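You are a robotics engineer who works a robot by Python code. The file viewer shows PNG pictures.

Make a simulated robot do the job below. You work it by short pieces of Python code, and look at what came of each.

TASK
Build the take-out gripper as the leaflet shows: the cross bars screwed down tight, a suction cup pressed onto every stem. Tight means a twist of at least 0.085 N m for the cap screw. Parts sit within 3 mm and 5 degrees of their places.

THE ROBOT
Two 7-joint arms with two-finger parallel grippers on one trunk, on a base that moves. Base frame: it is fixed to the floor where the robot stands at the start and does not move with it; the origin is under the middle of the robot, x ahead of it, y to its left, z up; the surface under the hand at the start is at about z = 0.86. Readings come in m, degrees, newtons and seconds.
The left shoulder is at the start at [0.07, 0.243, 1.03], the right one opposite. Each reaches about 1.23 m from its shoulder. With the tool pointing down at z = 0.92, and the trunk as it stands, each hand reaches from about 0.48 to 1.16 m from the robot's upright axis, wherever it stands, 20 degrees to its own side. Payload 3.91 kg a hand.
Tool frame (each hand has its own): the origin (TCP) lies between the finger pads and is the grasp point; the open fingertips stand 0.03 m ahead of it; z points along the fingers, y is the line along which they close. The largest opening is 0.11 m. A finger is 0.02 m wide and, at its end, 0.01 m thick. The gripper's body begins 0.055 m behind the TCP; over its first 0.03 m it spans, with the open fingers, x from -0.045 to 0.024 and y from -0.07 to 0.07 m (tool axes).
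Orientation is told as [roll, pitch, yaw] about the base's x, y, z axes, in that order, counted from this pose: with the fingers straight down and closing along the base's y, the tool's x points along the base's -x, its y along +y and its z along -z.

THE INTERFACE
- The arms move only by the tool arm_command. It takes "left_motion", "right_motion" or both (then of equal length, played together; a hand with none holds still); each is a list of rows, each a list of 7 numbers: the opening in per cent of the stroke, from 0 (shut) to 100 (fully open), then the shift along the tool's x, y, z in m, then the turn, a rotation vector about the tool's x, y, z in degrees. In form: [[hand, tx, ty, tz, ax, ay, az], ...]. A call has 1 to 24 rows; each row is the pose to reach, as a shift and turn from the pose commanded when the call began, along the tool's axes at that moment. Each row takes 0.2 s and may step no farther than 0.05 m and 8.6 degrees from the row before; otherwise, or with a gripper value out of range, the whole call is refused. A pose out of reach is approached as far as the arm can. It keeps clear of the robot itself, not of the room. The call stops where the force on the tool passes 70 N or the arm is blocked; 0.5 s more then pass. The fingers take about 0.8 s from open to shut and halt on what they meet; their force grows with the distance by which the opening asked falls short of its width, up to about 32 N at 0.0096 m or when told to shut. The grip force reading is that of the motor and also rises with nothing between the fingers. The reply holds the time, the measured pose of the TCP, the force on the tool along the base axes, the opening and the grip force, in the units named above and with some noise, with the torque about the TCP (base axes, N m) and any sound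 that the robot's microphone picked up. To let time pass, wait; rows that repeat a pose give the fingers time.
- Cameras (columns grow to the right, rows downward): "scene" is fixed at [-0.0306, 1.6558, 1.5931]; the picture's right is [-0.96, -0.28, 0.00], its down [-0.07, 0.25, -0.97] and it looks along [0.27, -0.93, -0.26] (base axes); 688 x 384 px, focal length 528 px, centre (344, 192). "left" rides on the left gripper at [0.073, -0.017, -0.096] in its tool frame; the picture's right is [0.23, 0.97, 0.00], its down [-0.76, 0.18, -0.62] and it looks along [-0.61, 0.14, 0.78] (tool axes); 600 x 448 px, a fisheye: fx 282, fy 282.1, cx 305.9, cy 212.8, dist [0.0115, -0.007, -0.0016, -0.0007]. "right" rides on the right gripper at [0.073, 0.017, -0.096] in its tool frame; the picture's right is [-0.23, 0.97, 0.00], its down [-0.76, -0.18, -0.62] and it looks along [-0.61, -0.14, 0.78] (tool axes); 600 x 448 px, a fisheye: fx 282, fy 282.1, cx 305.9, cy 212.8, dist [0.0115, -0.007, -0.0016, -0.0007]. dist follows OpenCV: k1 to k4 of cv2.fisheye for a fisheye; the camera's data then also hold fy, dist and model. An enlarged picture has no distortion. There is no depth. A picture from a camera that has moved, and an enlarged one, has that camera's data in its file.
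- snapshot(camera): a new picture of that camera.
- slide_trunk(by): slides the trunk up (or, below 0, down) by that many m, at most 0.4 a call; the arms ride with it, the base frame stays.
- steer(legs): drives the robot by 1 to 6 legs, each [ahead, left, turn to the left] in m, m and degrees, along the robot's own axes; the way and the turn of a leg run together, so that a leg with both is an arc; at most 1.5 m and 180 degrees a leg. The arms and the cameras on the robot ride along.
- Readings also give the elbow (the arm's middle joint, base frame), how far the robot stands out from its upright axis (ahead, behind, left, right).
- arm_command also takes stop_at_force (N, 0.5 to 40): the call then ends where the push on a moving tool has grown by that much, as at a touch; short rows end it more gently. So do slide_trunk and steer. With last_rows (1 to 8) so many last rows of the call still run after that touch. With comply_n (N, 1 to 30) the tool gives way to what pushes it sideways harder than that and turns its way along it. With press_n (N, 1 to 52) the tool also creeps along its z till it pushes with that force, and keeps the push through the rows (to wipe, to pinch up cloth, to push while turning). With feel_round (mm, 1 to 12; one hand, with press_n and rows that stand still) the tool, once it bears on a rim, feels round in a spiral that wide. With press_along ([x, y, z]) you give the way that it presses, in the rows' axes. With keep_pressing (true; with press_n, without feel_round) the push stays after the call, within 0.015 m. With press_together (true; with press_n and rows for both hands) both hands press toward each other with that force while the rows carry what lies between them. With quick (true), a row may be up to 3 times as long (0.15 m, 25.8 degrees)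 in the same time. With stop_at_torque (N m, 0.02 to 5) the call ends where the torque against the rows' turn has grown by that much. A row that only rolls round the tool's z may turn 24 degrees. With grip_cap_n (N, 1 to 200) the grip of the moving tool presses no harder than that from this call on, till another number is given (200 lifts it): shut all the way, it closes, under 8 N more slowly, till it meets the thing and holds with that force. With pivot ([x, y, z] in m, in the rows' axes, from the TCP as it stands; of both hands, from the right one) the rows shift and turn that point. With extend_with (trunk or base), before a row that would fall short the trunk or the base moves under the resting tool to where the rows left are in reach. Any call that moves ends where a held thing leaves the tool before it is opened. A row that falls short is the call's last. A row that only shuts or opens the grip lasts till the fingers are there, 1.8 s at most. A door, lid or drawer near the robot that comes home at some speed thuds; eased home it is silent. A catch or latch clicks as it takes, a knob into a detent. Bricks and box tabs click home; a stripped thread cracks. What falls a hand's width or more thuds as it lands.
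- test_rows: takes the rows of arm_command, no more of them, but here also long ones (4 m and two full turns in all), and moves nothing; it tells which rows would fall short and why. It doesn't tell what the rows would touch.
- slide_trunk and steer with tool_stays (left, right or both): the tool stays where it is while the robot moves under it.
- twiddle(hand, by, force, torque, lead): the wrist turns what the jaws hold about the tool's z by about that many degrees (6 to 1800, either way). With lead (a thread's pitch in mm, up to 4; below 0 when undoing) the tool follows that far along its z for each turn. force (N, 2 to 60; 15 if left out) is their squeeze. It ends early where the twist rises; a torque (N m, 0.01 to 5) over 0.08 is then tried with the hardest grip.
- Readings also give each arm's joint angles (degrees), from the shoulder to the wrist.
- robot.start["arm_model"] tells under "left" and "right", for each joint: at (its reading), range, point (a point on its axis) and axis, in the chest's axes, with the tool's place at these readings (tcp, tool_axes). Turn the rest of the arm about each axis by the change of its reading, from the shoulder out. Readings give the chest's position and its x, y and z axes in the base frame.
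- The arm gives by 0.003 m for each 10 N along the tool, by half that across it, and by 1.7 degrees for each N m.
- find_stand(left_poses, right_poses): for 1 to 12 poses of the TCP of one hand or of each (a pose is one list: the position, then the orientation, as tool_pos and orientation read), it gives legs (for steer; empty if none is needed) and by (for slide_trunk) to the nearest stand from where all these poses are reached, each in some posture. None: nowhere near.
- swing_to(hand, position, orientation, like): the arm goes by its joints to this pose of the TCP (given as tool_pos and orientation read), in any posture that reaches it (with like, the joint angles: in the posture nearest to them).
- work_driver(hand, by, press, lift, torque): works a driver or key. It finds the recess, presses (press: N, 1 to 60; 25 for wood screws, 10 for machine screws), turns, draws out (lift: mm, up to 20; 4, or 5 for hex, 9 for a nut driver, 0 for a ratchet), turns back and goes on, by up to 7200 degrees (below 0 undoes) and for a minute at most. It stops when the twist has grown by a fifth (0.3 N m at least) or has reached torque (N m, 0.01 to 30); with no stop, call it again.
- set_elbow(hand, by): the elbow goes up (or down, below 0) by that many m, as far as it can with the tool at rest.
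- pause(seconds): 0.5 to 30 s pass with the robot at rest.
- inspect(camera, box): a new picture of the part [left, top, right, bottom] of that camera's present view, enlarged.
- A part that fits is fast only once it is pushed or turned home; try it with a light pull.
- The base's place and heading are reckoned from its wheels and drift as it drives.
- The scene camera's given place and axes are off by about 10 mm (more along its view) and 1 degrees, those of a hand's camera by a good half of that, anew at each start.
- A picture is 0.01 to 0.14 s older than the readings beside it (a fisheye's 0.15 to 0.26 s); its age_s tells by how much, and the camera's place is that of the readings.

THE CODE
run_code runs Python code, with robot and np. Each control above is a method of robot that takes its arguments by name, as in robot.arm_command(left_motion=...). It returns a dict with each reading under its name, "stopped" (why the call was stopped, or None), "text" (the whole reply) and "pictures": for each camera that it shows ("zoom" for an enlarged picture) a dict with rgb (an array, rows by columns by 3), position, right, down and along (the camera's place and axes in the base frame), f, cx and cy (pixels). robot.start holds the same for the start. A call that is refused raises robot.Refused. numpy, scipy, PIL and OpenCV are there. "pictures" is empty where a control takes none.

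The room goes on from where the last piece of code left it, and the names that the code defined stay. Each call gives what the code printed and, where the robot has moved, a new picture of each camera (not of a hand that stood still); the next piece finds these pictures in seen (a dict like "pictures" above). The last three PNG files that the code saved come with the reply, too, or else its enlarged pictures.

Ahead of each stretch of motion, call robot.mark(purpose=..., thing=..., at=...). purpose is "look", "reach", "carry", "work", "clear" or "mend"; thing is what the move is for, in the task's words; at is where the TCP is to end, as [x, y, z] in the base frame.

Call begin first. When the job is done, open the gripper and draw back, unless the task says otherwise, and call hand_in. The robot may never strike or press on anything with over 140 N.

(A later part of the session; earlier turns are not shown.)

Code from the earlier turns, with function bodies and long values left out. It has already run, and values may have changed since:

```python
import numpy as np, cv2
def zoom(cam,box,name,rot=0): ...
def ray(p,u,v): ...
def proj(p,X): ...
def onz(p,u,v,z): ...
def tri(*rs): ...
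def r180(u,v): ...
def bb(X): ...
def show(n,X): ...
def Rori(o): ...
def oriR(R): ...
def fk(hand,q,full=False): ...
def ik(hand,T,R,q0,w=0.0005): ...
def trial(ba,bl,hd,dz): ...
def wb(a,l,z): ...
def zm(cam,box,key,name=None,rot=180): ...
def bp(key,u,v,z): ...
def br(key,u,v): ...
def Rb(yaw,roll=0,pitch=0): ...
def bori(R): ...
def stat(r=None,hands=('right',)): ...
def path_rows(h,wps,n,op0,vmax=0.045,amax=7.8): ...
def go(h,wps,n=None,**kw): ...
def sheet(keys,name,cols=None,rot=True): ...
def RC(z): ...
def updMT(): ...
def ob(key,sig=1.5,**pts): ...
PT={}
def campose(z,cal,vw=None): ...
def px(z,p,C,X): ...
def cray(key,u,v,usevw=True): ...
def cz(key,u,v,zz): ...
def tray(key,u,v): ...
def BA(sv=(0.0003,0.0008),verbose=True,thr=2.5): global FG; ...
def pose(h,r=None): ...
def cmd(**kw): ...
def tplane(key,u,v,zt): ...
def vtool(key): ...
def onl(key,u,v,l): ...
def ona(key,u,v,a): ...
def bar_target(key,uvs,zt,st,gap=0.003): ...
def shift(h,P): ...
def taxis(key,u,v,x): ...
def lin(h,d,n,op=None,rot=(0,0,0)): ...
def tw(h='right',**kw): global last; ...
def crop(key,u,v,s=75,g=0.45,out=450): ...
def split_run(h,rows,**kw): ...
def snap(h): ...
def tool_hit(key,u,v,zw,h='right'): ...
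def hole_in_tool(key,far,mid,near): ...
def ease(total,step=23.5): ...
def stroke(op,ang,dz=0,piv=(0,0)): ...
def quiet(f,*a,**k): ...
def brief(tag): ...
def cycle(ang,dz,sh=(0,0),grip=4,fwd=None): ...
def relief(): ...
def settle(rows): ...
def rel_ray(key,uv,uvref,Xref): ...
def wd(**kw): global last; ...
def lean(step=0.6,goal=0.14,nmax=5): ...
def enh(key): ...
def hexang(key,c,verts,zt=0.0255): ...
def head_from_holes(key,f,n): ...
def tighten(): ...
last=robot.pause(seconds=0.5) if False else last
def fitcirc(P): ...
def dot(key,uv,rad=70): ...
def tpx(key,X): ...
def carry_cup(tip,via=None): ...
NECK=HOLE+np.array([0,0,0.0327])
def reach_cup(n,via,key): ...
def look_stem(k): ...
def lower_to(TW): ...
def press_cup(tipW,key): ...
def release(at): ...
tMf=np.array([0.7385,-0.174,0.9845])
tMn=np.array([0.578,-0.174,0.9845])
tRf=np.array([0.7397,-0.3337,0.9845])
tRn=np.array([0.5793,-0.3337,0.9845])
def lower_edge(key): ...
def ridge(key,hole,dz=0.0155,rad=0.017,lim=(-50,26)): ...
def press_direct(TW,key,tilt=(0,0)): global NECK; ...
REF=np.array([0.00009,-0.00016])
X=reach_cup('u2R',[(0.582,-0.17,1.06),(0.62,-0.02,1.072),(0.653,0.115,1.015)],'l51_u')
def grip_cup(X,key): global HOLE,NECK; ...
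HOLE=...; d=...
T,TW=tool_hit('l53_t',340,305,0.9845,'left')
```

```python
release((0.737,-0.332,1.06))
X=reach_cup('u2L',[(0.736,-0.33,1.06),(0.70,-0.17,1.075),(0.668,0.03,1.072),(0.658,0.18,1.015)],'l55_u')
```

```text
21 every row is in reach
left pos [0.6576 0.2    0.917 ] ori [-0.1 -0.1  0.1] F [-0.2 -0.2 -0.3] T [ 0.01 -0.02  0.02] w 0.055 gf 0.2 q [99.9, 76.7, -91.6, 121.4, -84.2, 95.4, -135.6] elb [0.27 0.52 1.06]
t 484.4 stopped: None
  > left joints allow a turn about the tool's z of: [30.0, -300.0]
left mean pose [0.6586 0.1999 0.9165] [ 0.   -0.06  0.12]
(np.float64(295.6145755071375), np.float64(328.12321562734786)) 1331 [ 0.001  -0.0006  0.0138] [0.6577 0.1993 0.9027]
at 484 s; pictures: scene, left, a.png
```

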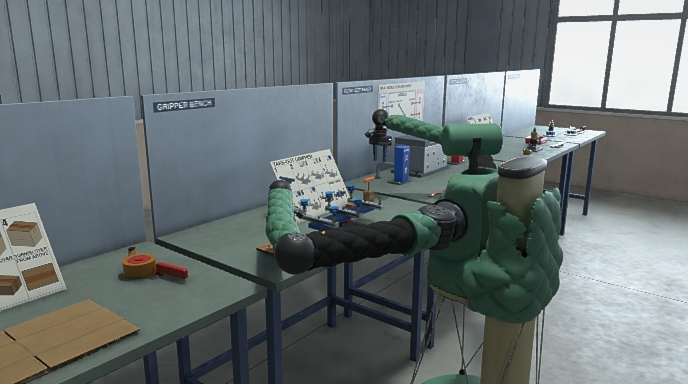

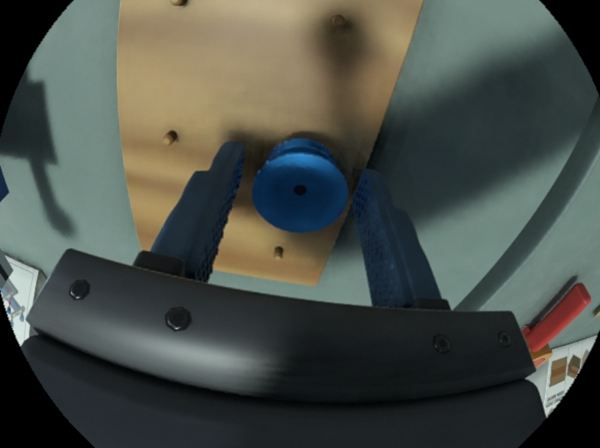

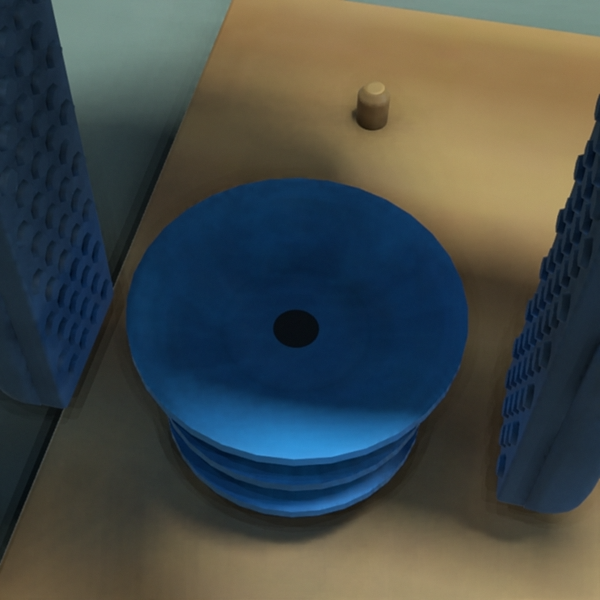

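```python
if grip_cup(X,'l56_u'):
    carry_cup(tRn+[0.001,0,0],[(0.656,0.175,1.02),(0.64,0.05,1.082),(0.60,-0.21,1.087)]); look_stem('l57')
    uv,ar=dot('l57_u',(293,316)); HOLE=tplane('l57_u',*uv,HOLE[2]); d=ridge('l57_t',HOLE)
```

```text
left pos [0.6572 0.1984 0.9149] ori [-0.1  0.3  0.2] F [-0.3  1.1  1.8] T [ 0.04 -0.    0.  ] w 0.0384 gf 31.6 q [103.8, 76.5, -95.6, 121.3, -83.3, 94.8, -135.5] elb [0.27 0.52 1.06]
t 486.5 stopped: None
  > left joints allow a turn about the tool's z of: [30.0, -300.0]
left mean pose [0.6572 0.1982 0.9148] [-0.04  0.25  0.13]
hole (np.float64(292.7867540029112), np.float64(314.4585152838428)) 1374 [ 0.0002 -0.      0.0121] neck [ 0.0001 -0.      0.0448]
19 every row is in reach
left pos [ 0.5791 -0.3338  1.061 ] ori [ 0.1 -0.2 -0.3] F [ 0.9  0.  -0.9] T [ 0.   -0.01 -0.01] w 0.0384 gf 32.0 q [114.6, 21.6, -87.5, 117.4, -65.1, 89.7, -84.7] elb [0.58 0.17 1.24]
t 491.3 stopped: None
  > left joints allow a turn about the tool's z of: [90.0, -310.0]
left mean pose [ 0.5787 -0.333   1.0614] [ 0.17 -0.19 -0.32]
hole px ((np.float64(293.0021945866862), np.float64(313.9817117776152)), np.int64(1367))
l57_t 25 centre-hole mm [-0.09 -0.14] rms 0.046
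at 491 s; pictures: scene, left, a.png
```

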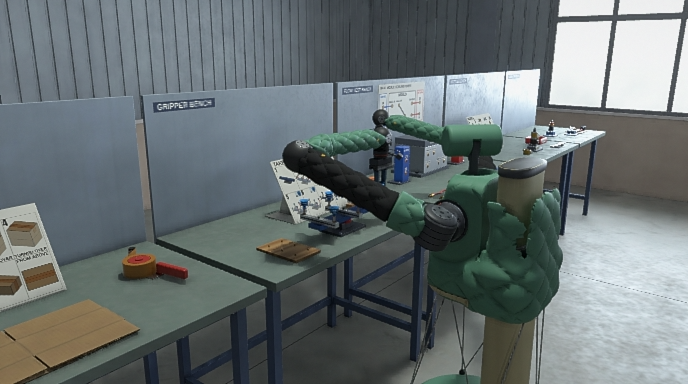

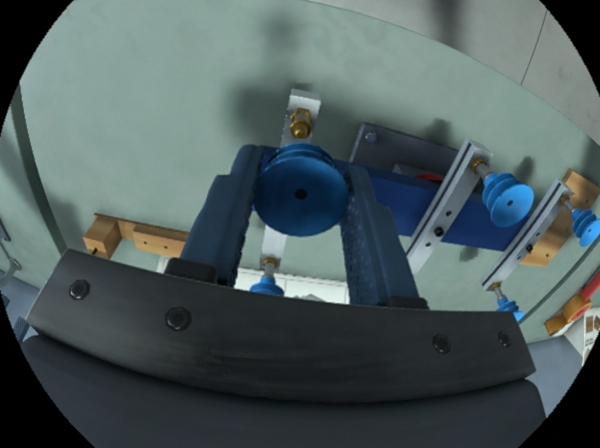

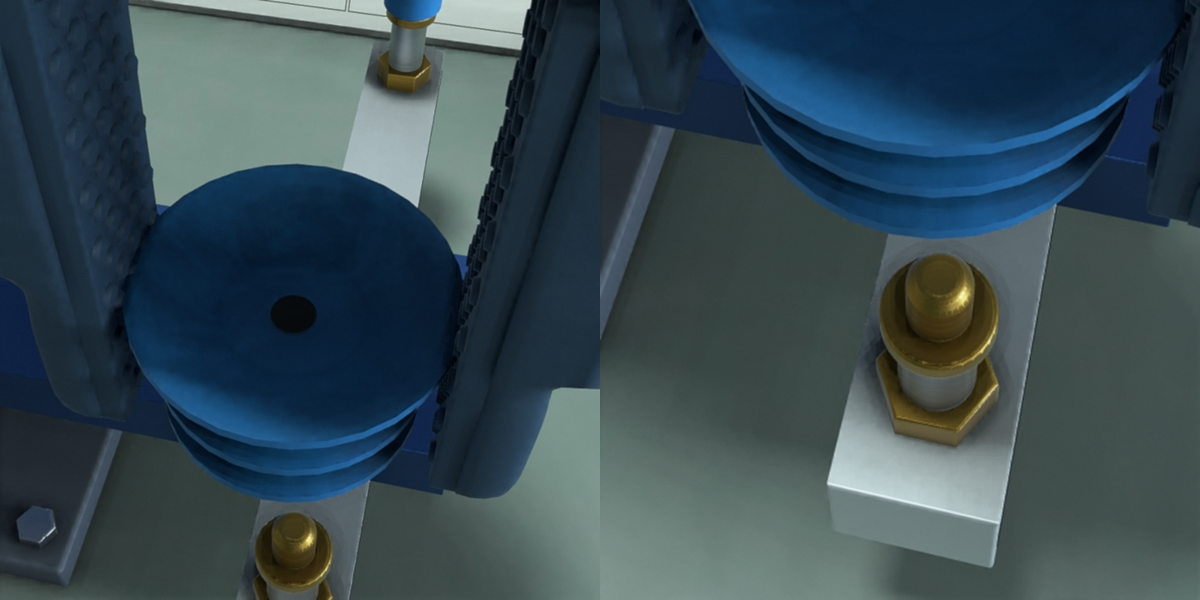

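```python
HOLE=tplane('l57_u',*uv,0.0125); d=ridge('l57_t',HOLE)
T,TW=tool_hit('l57_t',339,275,0.9845,'left'); print(T,TW,tool_hit('l57_t',338.5,308,0.9744,'left')[1])
r=press_direct(TW,'l58_u',d-REF)
```

```text
l57_t 25 centre-hole mm [ 0.01 -0.15] rms 0.042
[-0.0011 -0.0009  0.0769] [ 0.5801 -0.3337  0.9845] [ 0.5804 -0.3337  0.9744]
move [-0.0012 -0.0007  0.0317] rot [0.1925 0.4864 0.0008]
left pos [ 0.5783 -0.3329  1.027 ] ori [-0.2  0.1 -0.3] F [0.8 0.2 2.1] T [-0.02 -0.07  0.  ] w 0.0384 gf 32.0 q [112.7, 21.7, -89.2, 118.9, -67.5, 87.7, -83.9] elb [0.59 0.17 1.23]
t 494.7 stopped: stopped in row 15 (left hand): the force on the tool changed by as much as was asked; the commanded pose now lies on the row's line, as far along as the tool got
  > left joints allow a turn about the tool's z of: [90.0, -320.0]
  > stopped in row 15 (left hand): the force on the tool changed by as much as was asked; the commanded pose now lies on the row's line, as far along as the tool got
left mean pose [ 0.5786 -0.3336  1.027 ] [-0.15  0.12 -0.3 ]
((np.float64(292.9246376811594), np.float64(313.87608695652176)), np.int64(1380)) neck z [ 0.5788 -0.3337  0.9818]
at 495 s; pictures: scene, left, a.png
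```

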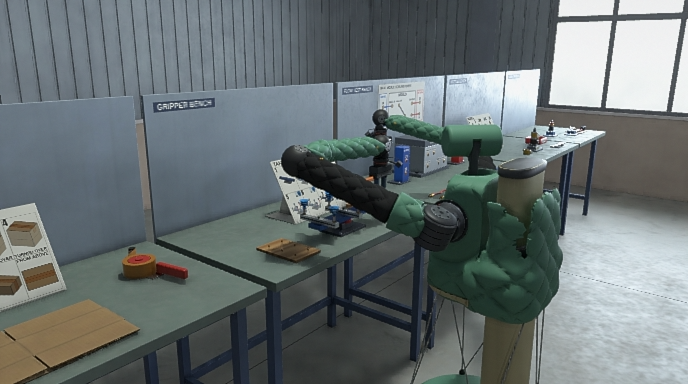

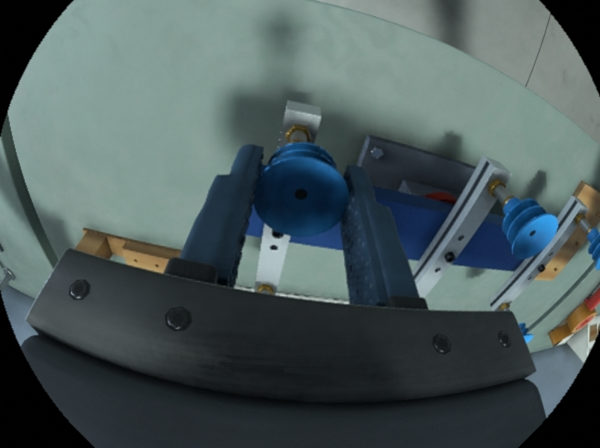

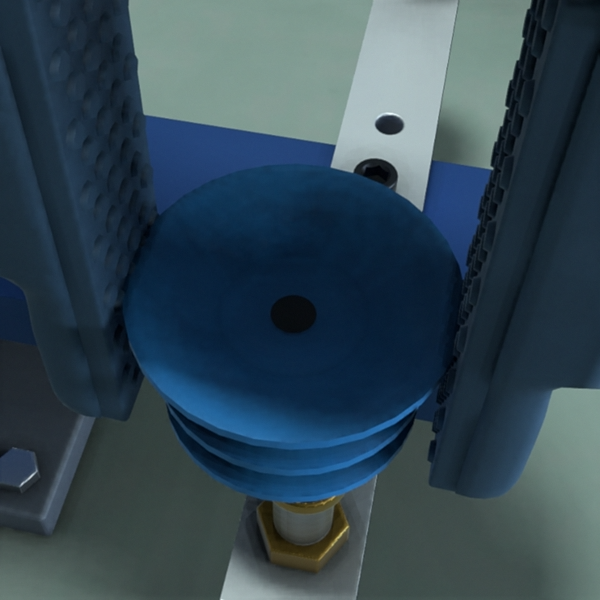

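```python
zm('left',[258,60,358,160],'l58_e','a.png'); zm('left',[258,85,358,185],'l58_t'); print(ridge('l58_t',HOLE))
c0=(tool_hit('l57_t',226,485,0.95,'left')[1]+0)  # placeholder, recomputed below
```

```text
l58_t 25 centre-hole mm [ 0.02 -0.11] rms 0.046
[ 0.     -0.0001]
at 495 s; pictures: a.png
```

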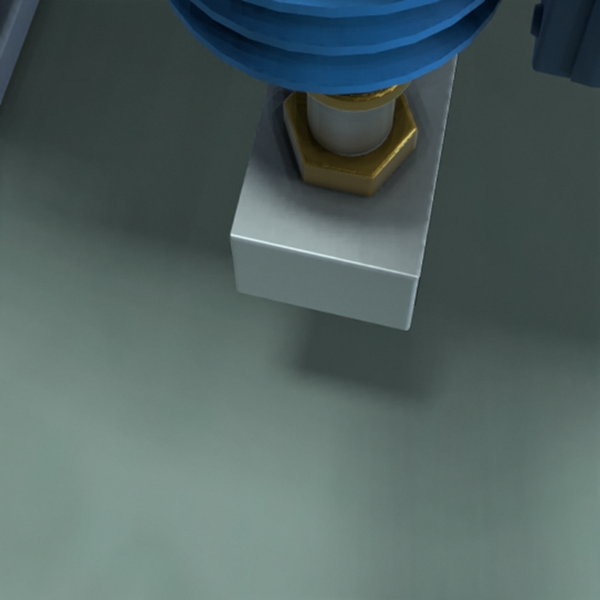

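```python
c=(tool_hit('l58_e',230,235,0.95,'left')[1]+tool_hit('l58_e',419,276,0.95,'left')[1])/2; p,R=pose('left')
S=c+np.array([0.0149,0.0002,0]); S[2]=0.9818; print(c,S,'stem in tool',R.T@(wb(*S)-p),'neck',NECK)
print('width check',np.linalg.norm(tool_hit('l58_e',230,235,0.95,'left')[1]-tool_hit('l58_e',419,276,0.95,'left')[1]))
```

```text
[ 0.5646 -0.3364  0.95  ] [ 0.5795 -0.3362  0.9818] stem in tool [-0.001  -0.0024  0.0452] neck [-0.0003  0.      0.0452]
width check 0.02169542607780093
at 495 s; pictures: none, as the robot has not moved
```

```python
robot.mark(purpose='mend',thing='suction cup',at=wb(0.5795,-0.336,1.02).tolist())
rows=[[15,-0.0003,-0.001,-0.002,0,0,0],[15,-0.0007,-0.0023,-0.0025,0,0,0]]+[[15,-0.0007,-0.0023,z,0,0,0] for z in (-0.001,0.001,0.003,0.005,0.007,0.009,0.011,0.0125)]
r=cmd(left_motion=rows,stop_at_force=18)
zm('left',[220,120,380,280],'l59_u','a.png'); print(dot('l59_u',(293,316)),'neck z',bb(pose('left')[0]+pose('left')[1]@NECK))
```

```text
left pos [ 0.5796 -0.335   1.0192] ori [ 0.1  0.1 -0.3] F [ 0.   3.3 12.9] T [0.12 0.01 0.  ] w 0.0384 gf 32.5 q [112.0, 21.3, -89.5, 118.9, -68.3, 87.5, -83.7] elb [0.59 0.17 1.22]
t 496.9 stopped: None
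  > left joints allow a turn about the tool's z of: [90.0, -320.0]
  > heard: snap
left mean pose [ 0.5797 -0.3354  1.019 ] [ 0.09  0.1  -0.37]
((np.float64(292.81326604181686), np.float64(313.7808219178082)), np.int64(1387)) neck z [ 0.5799 -0.3354  0.9738]
at 497 s; pictures: scene, left, a.png
```

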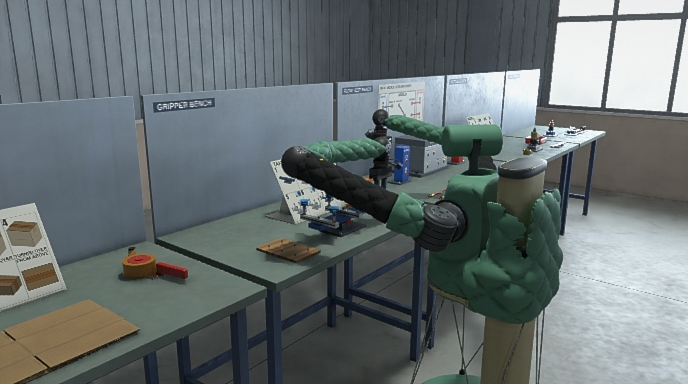

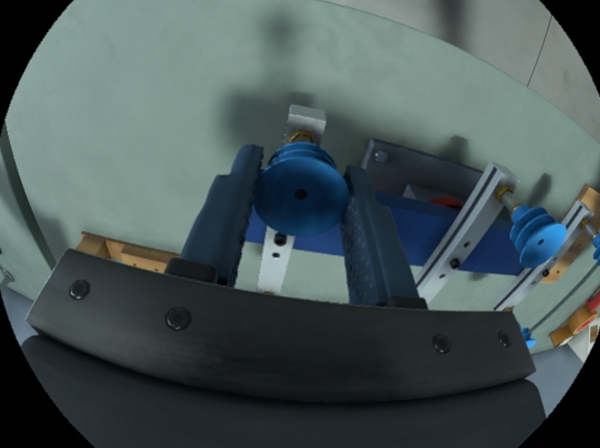

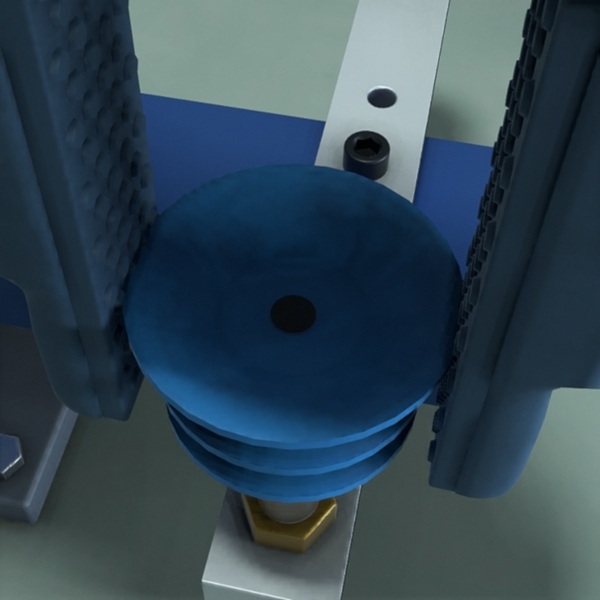

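```python
release((0.60,-0.25,1.18))
r=go('left',[((0.58,-0.334,1.07),Rb(0),65),((0.60,-0.25,1.18),Rb(0),100)],n=7)
zm('scene',[290,185,392,240],'scF','a.png'); zm('left',[170,30,520,230],'lF','b.png')
```

```text
rows 7
left pos [ 0.598  -0.2478  1.1787] ori [-0.5 -0.1  0.4] F [ 0.  -0.9  0.2] T [0.01 0.03 0.02] w 0.1098 gf 0.1 q [119.2, 29.9, -81.7, 113.4, -57.7, 99.2, -92.0] elb [0.54 0.24 1.27]
t 499.6 stopped: None
  > left joints allow a turn about the tool's z of: [80.0, -310.0]
left mean pose [ 0.5989 -0.2481  1.1788] [-0.43 -0.05  0.42]
at 500 s; pictures: scene, left, a.png, b.png
```

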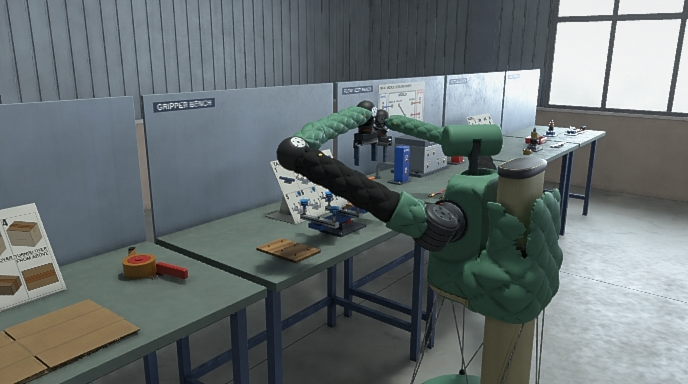

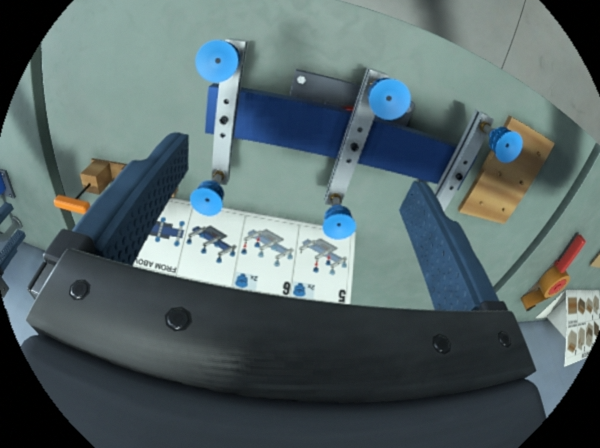

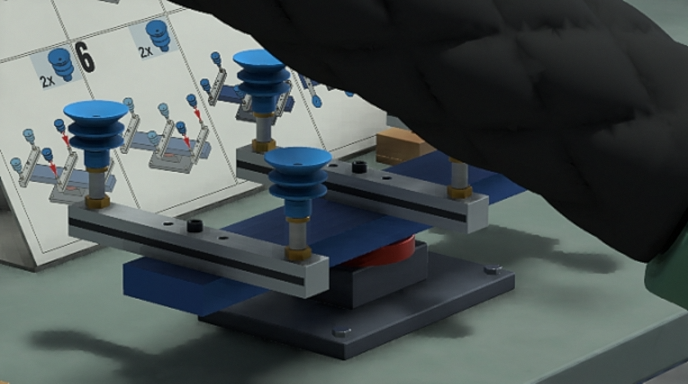

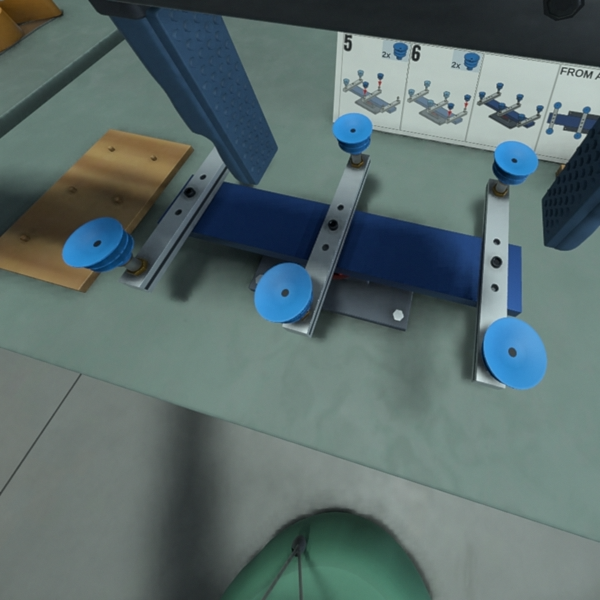

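```python
for n,uv,st in (('L near',(97,243),PT['tLn']),('M near',(285,293),tMn),('M far',(352,131),tMf),('R near',(513,352),tRn),('R far',(514,160),tRf)):
    W=tool_hit('lF',*uv,1.0071,'left')[1]; print(n,W,'offset from stem mm',((W-st)[:2]*1e3).round(1))
zm('left',[185,165,235,220],'lF1'); zm('left',[315,190,365,245],'lF2'); zm('left',[475,110,530,170],'lF3'); zm('left',[45,150,125,220],'lF4'); sheet(['lF1','lF2','lF3','lF4'],'a.png',2)
print(last['left_width'],last['right_width'])
```

```text
L near [ 0.5794 -0.0123  1.0071] offset from stem mm [1.9 2. ]
M near [ 0.5798 -0.1725  1.0071] offset from stem mm [1.8 1.5]
M far [ 0.7401 -0.1721  1.0071] offset from stem mm [1.6 1.9]
R near [ 0.581  -0.3343  1.0071] offset from stem mm [ 1.7 -0.6]
R far [ 0.7422 -0.3333  1.0071] offset from stem mm [2.5 0.4]
0.1098 0.0441
at 500 s; pictures: a.png
```

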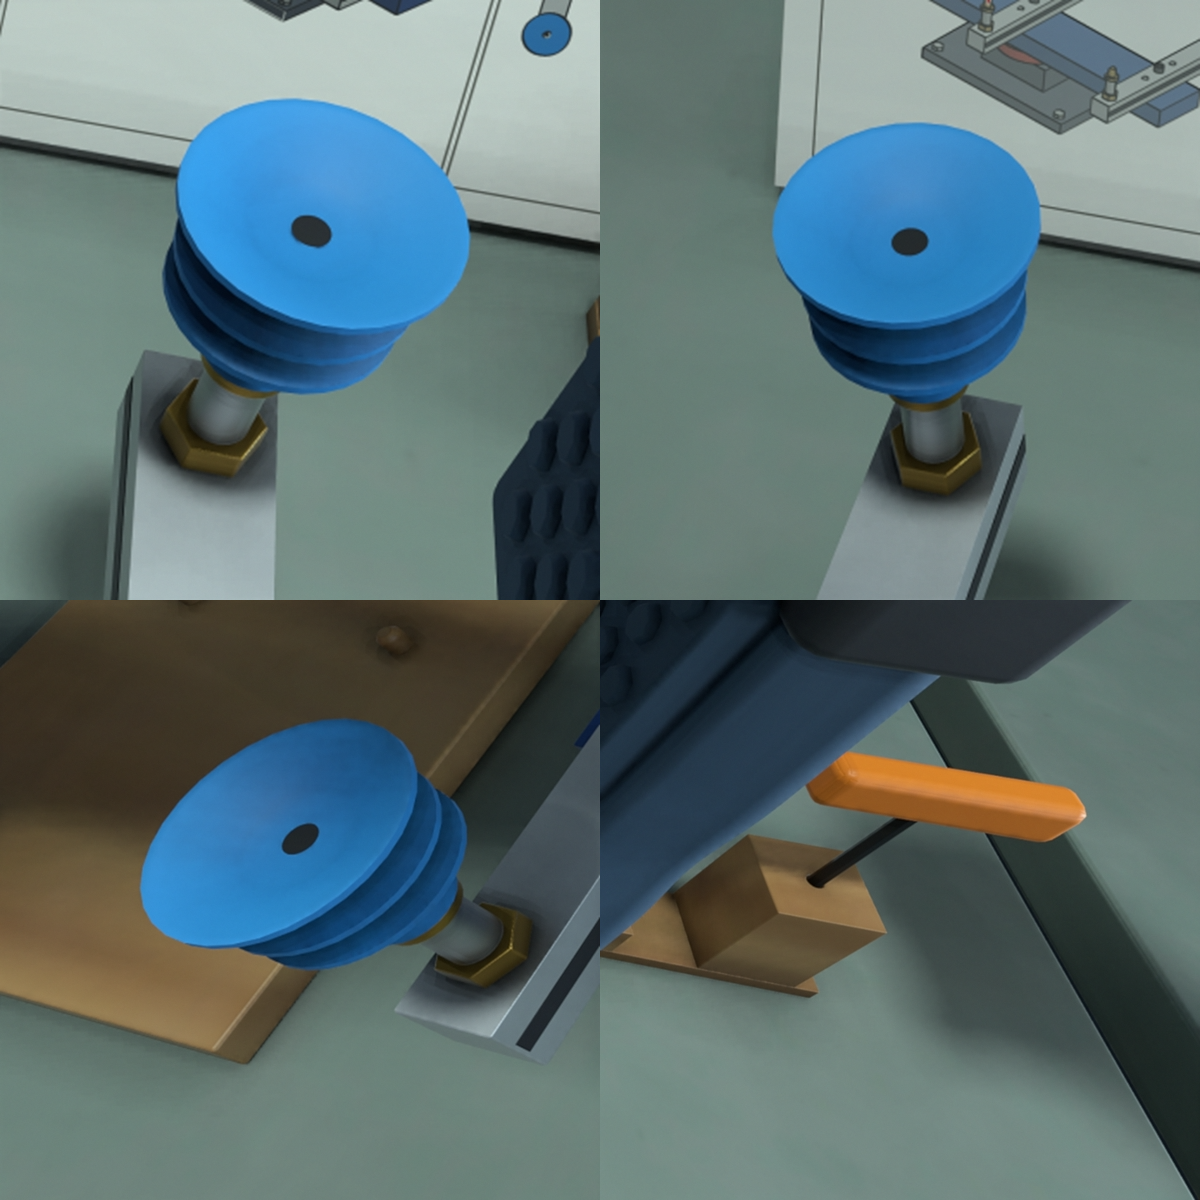

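Request:
hand_in()

```text
Handed in.
```

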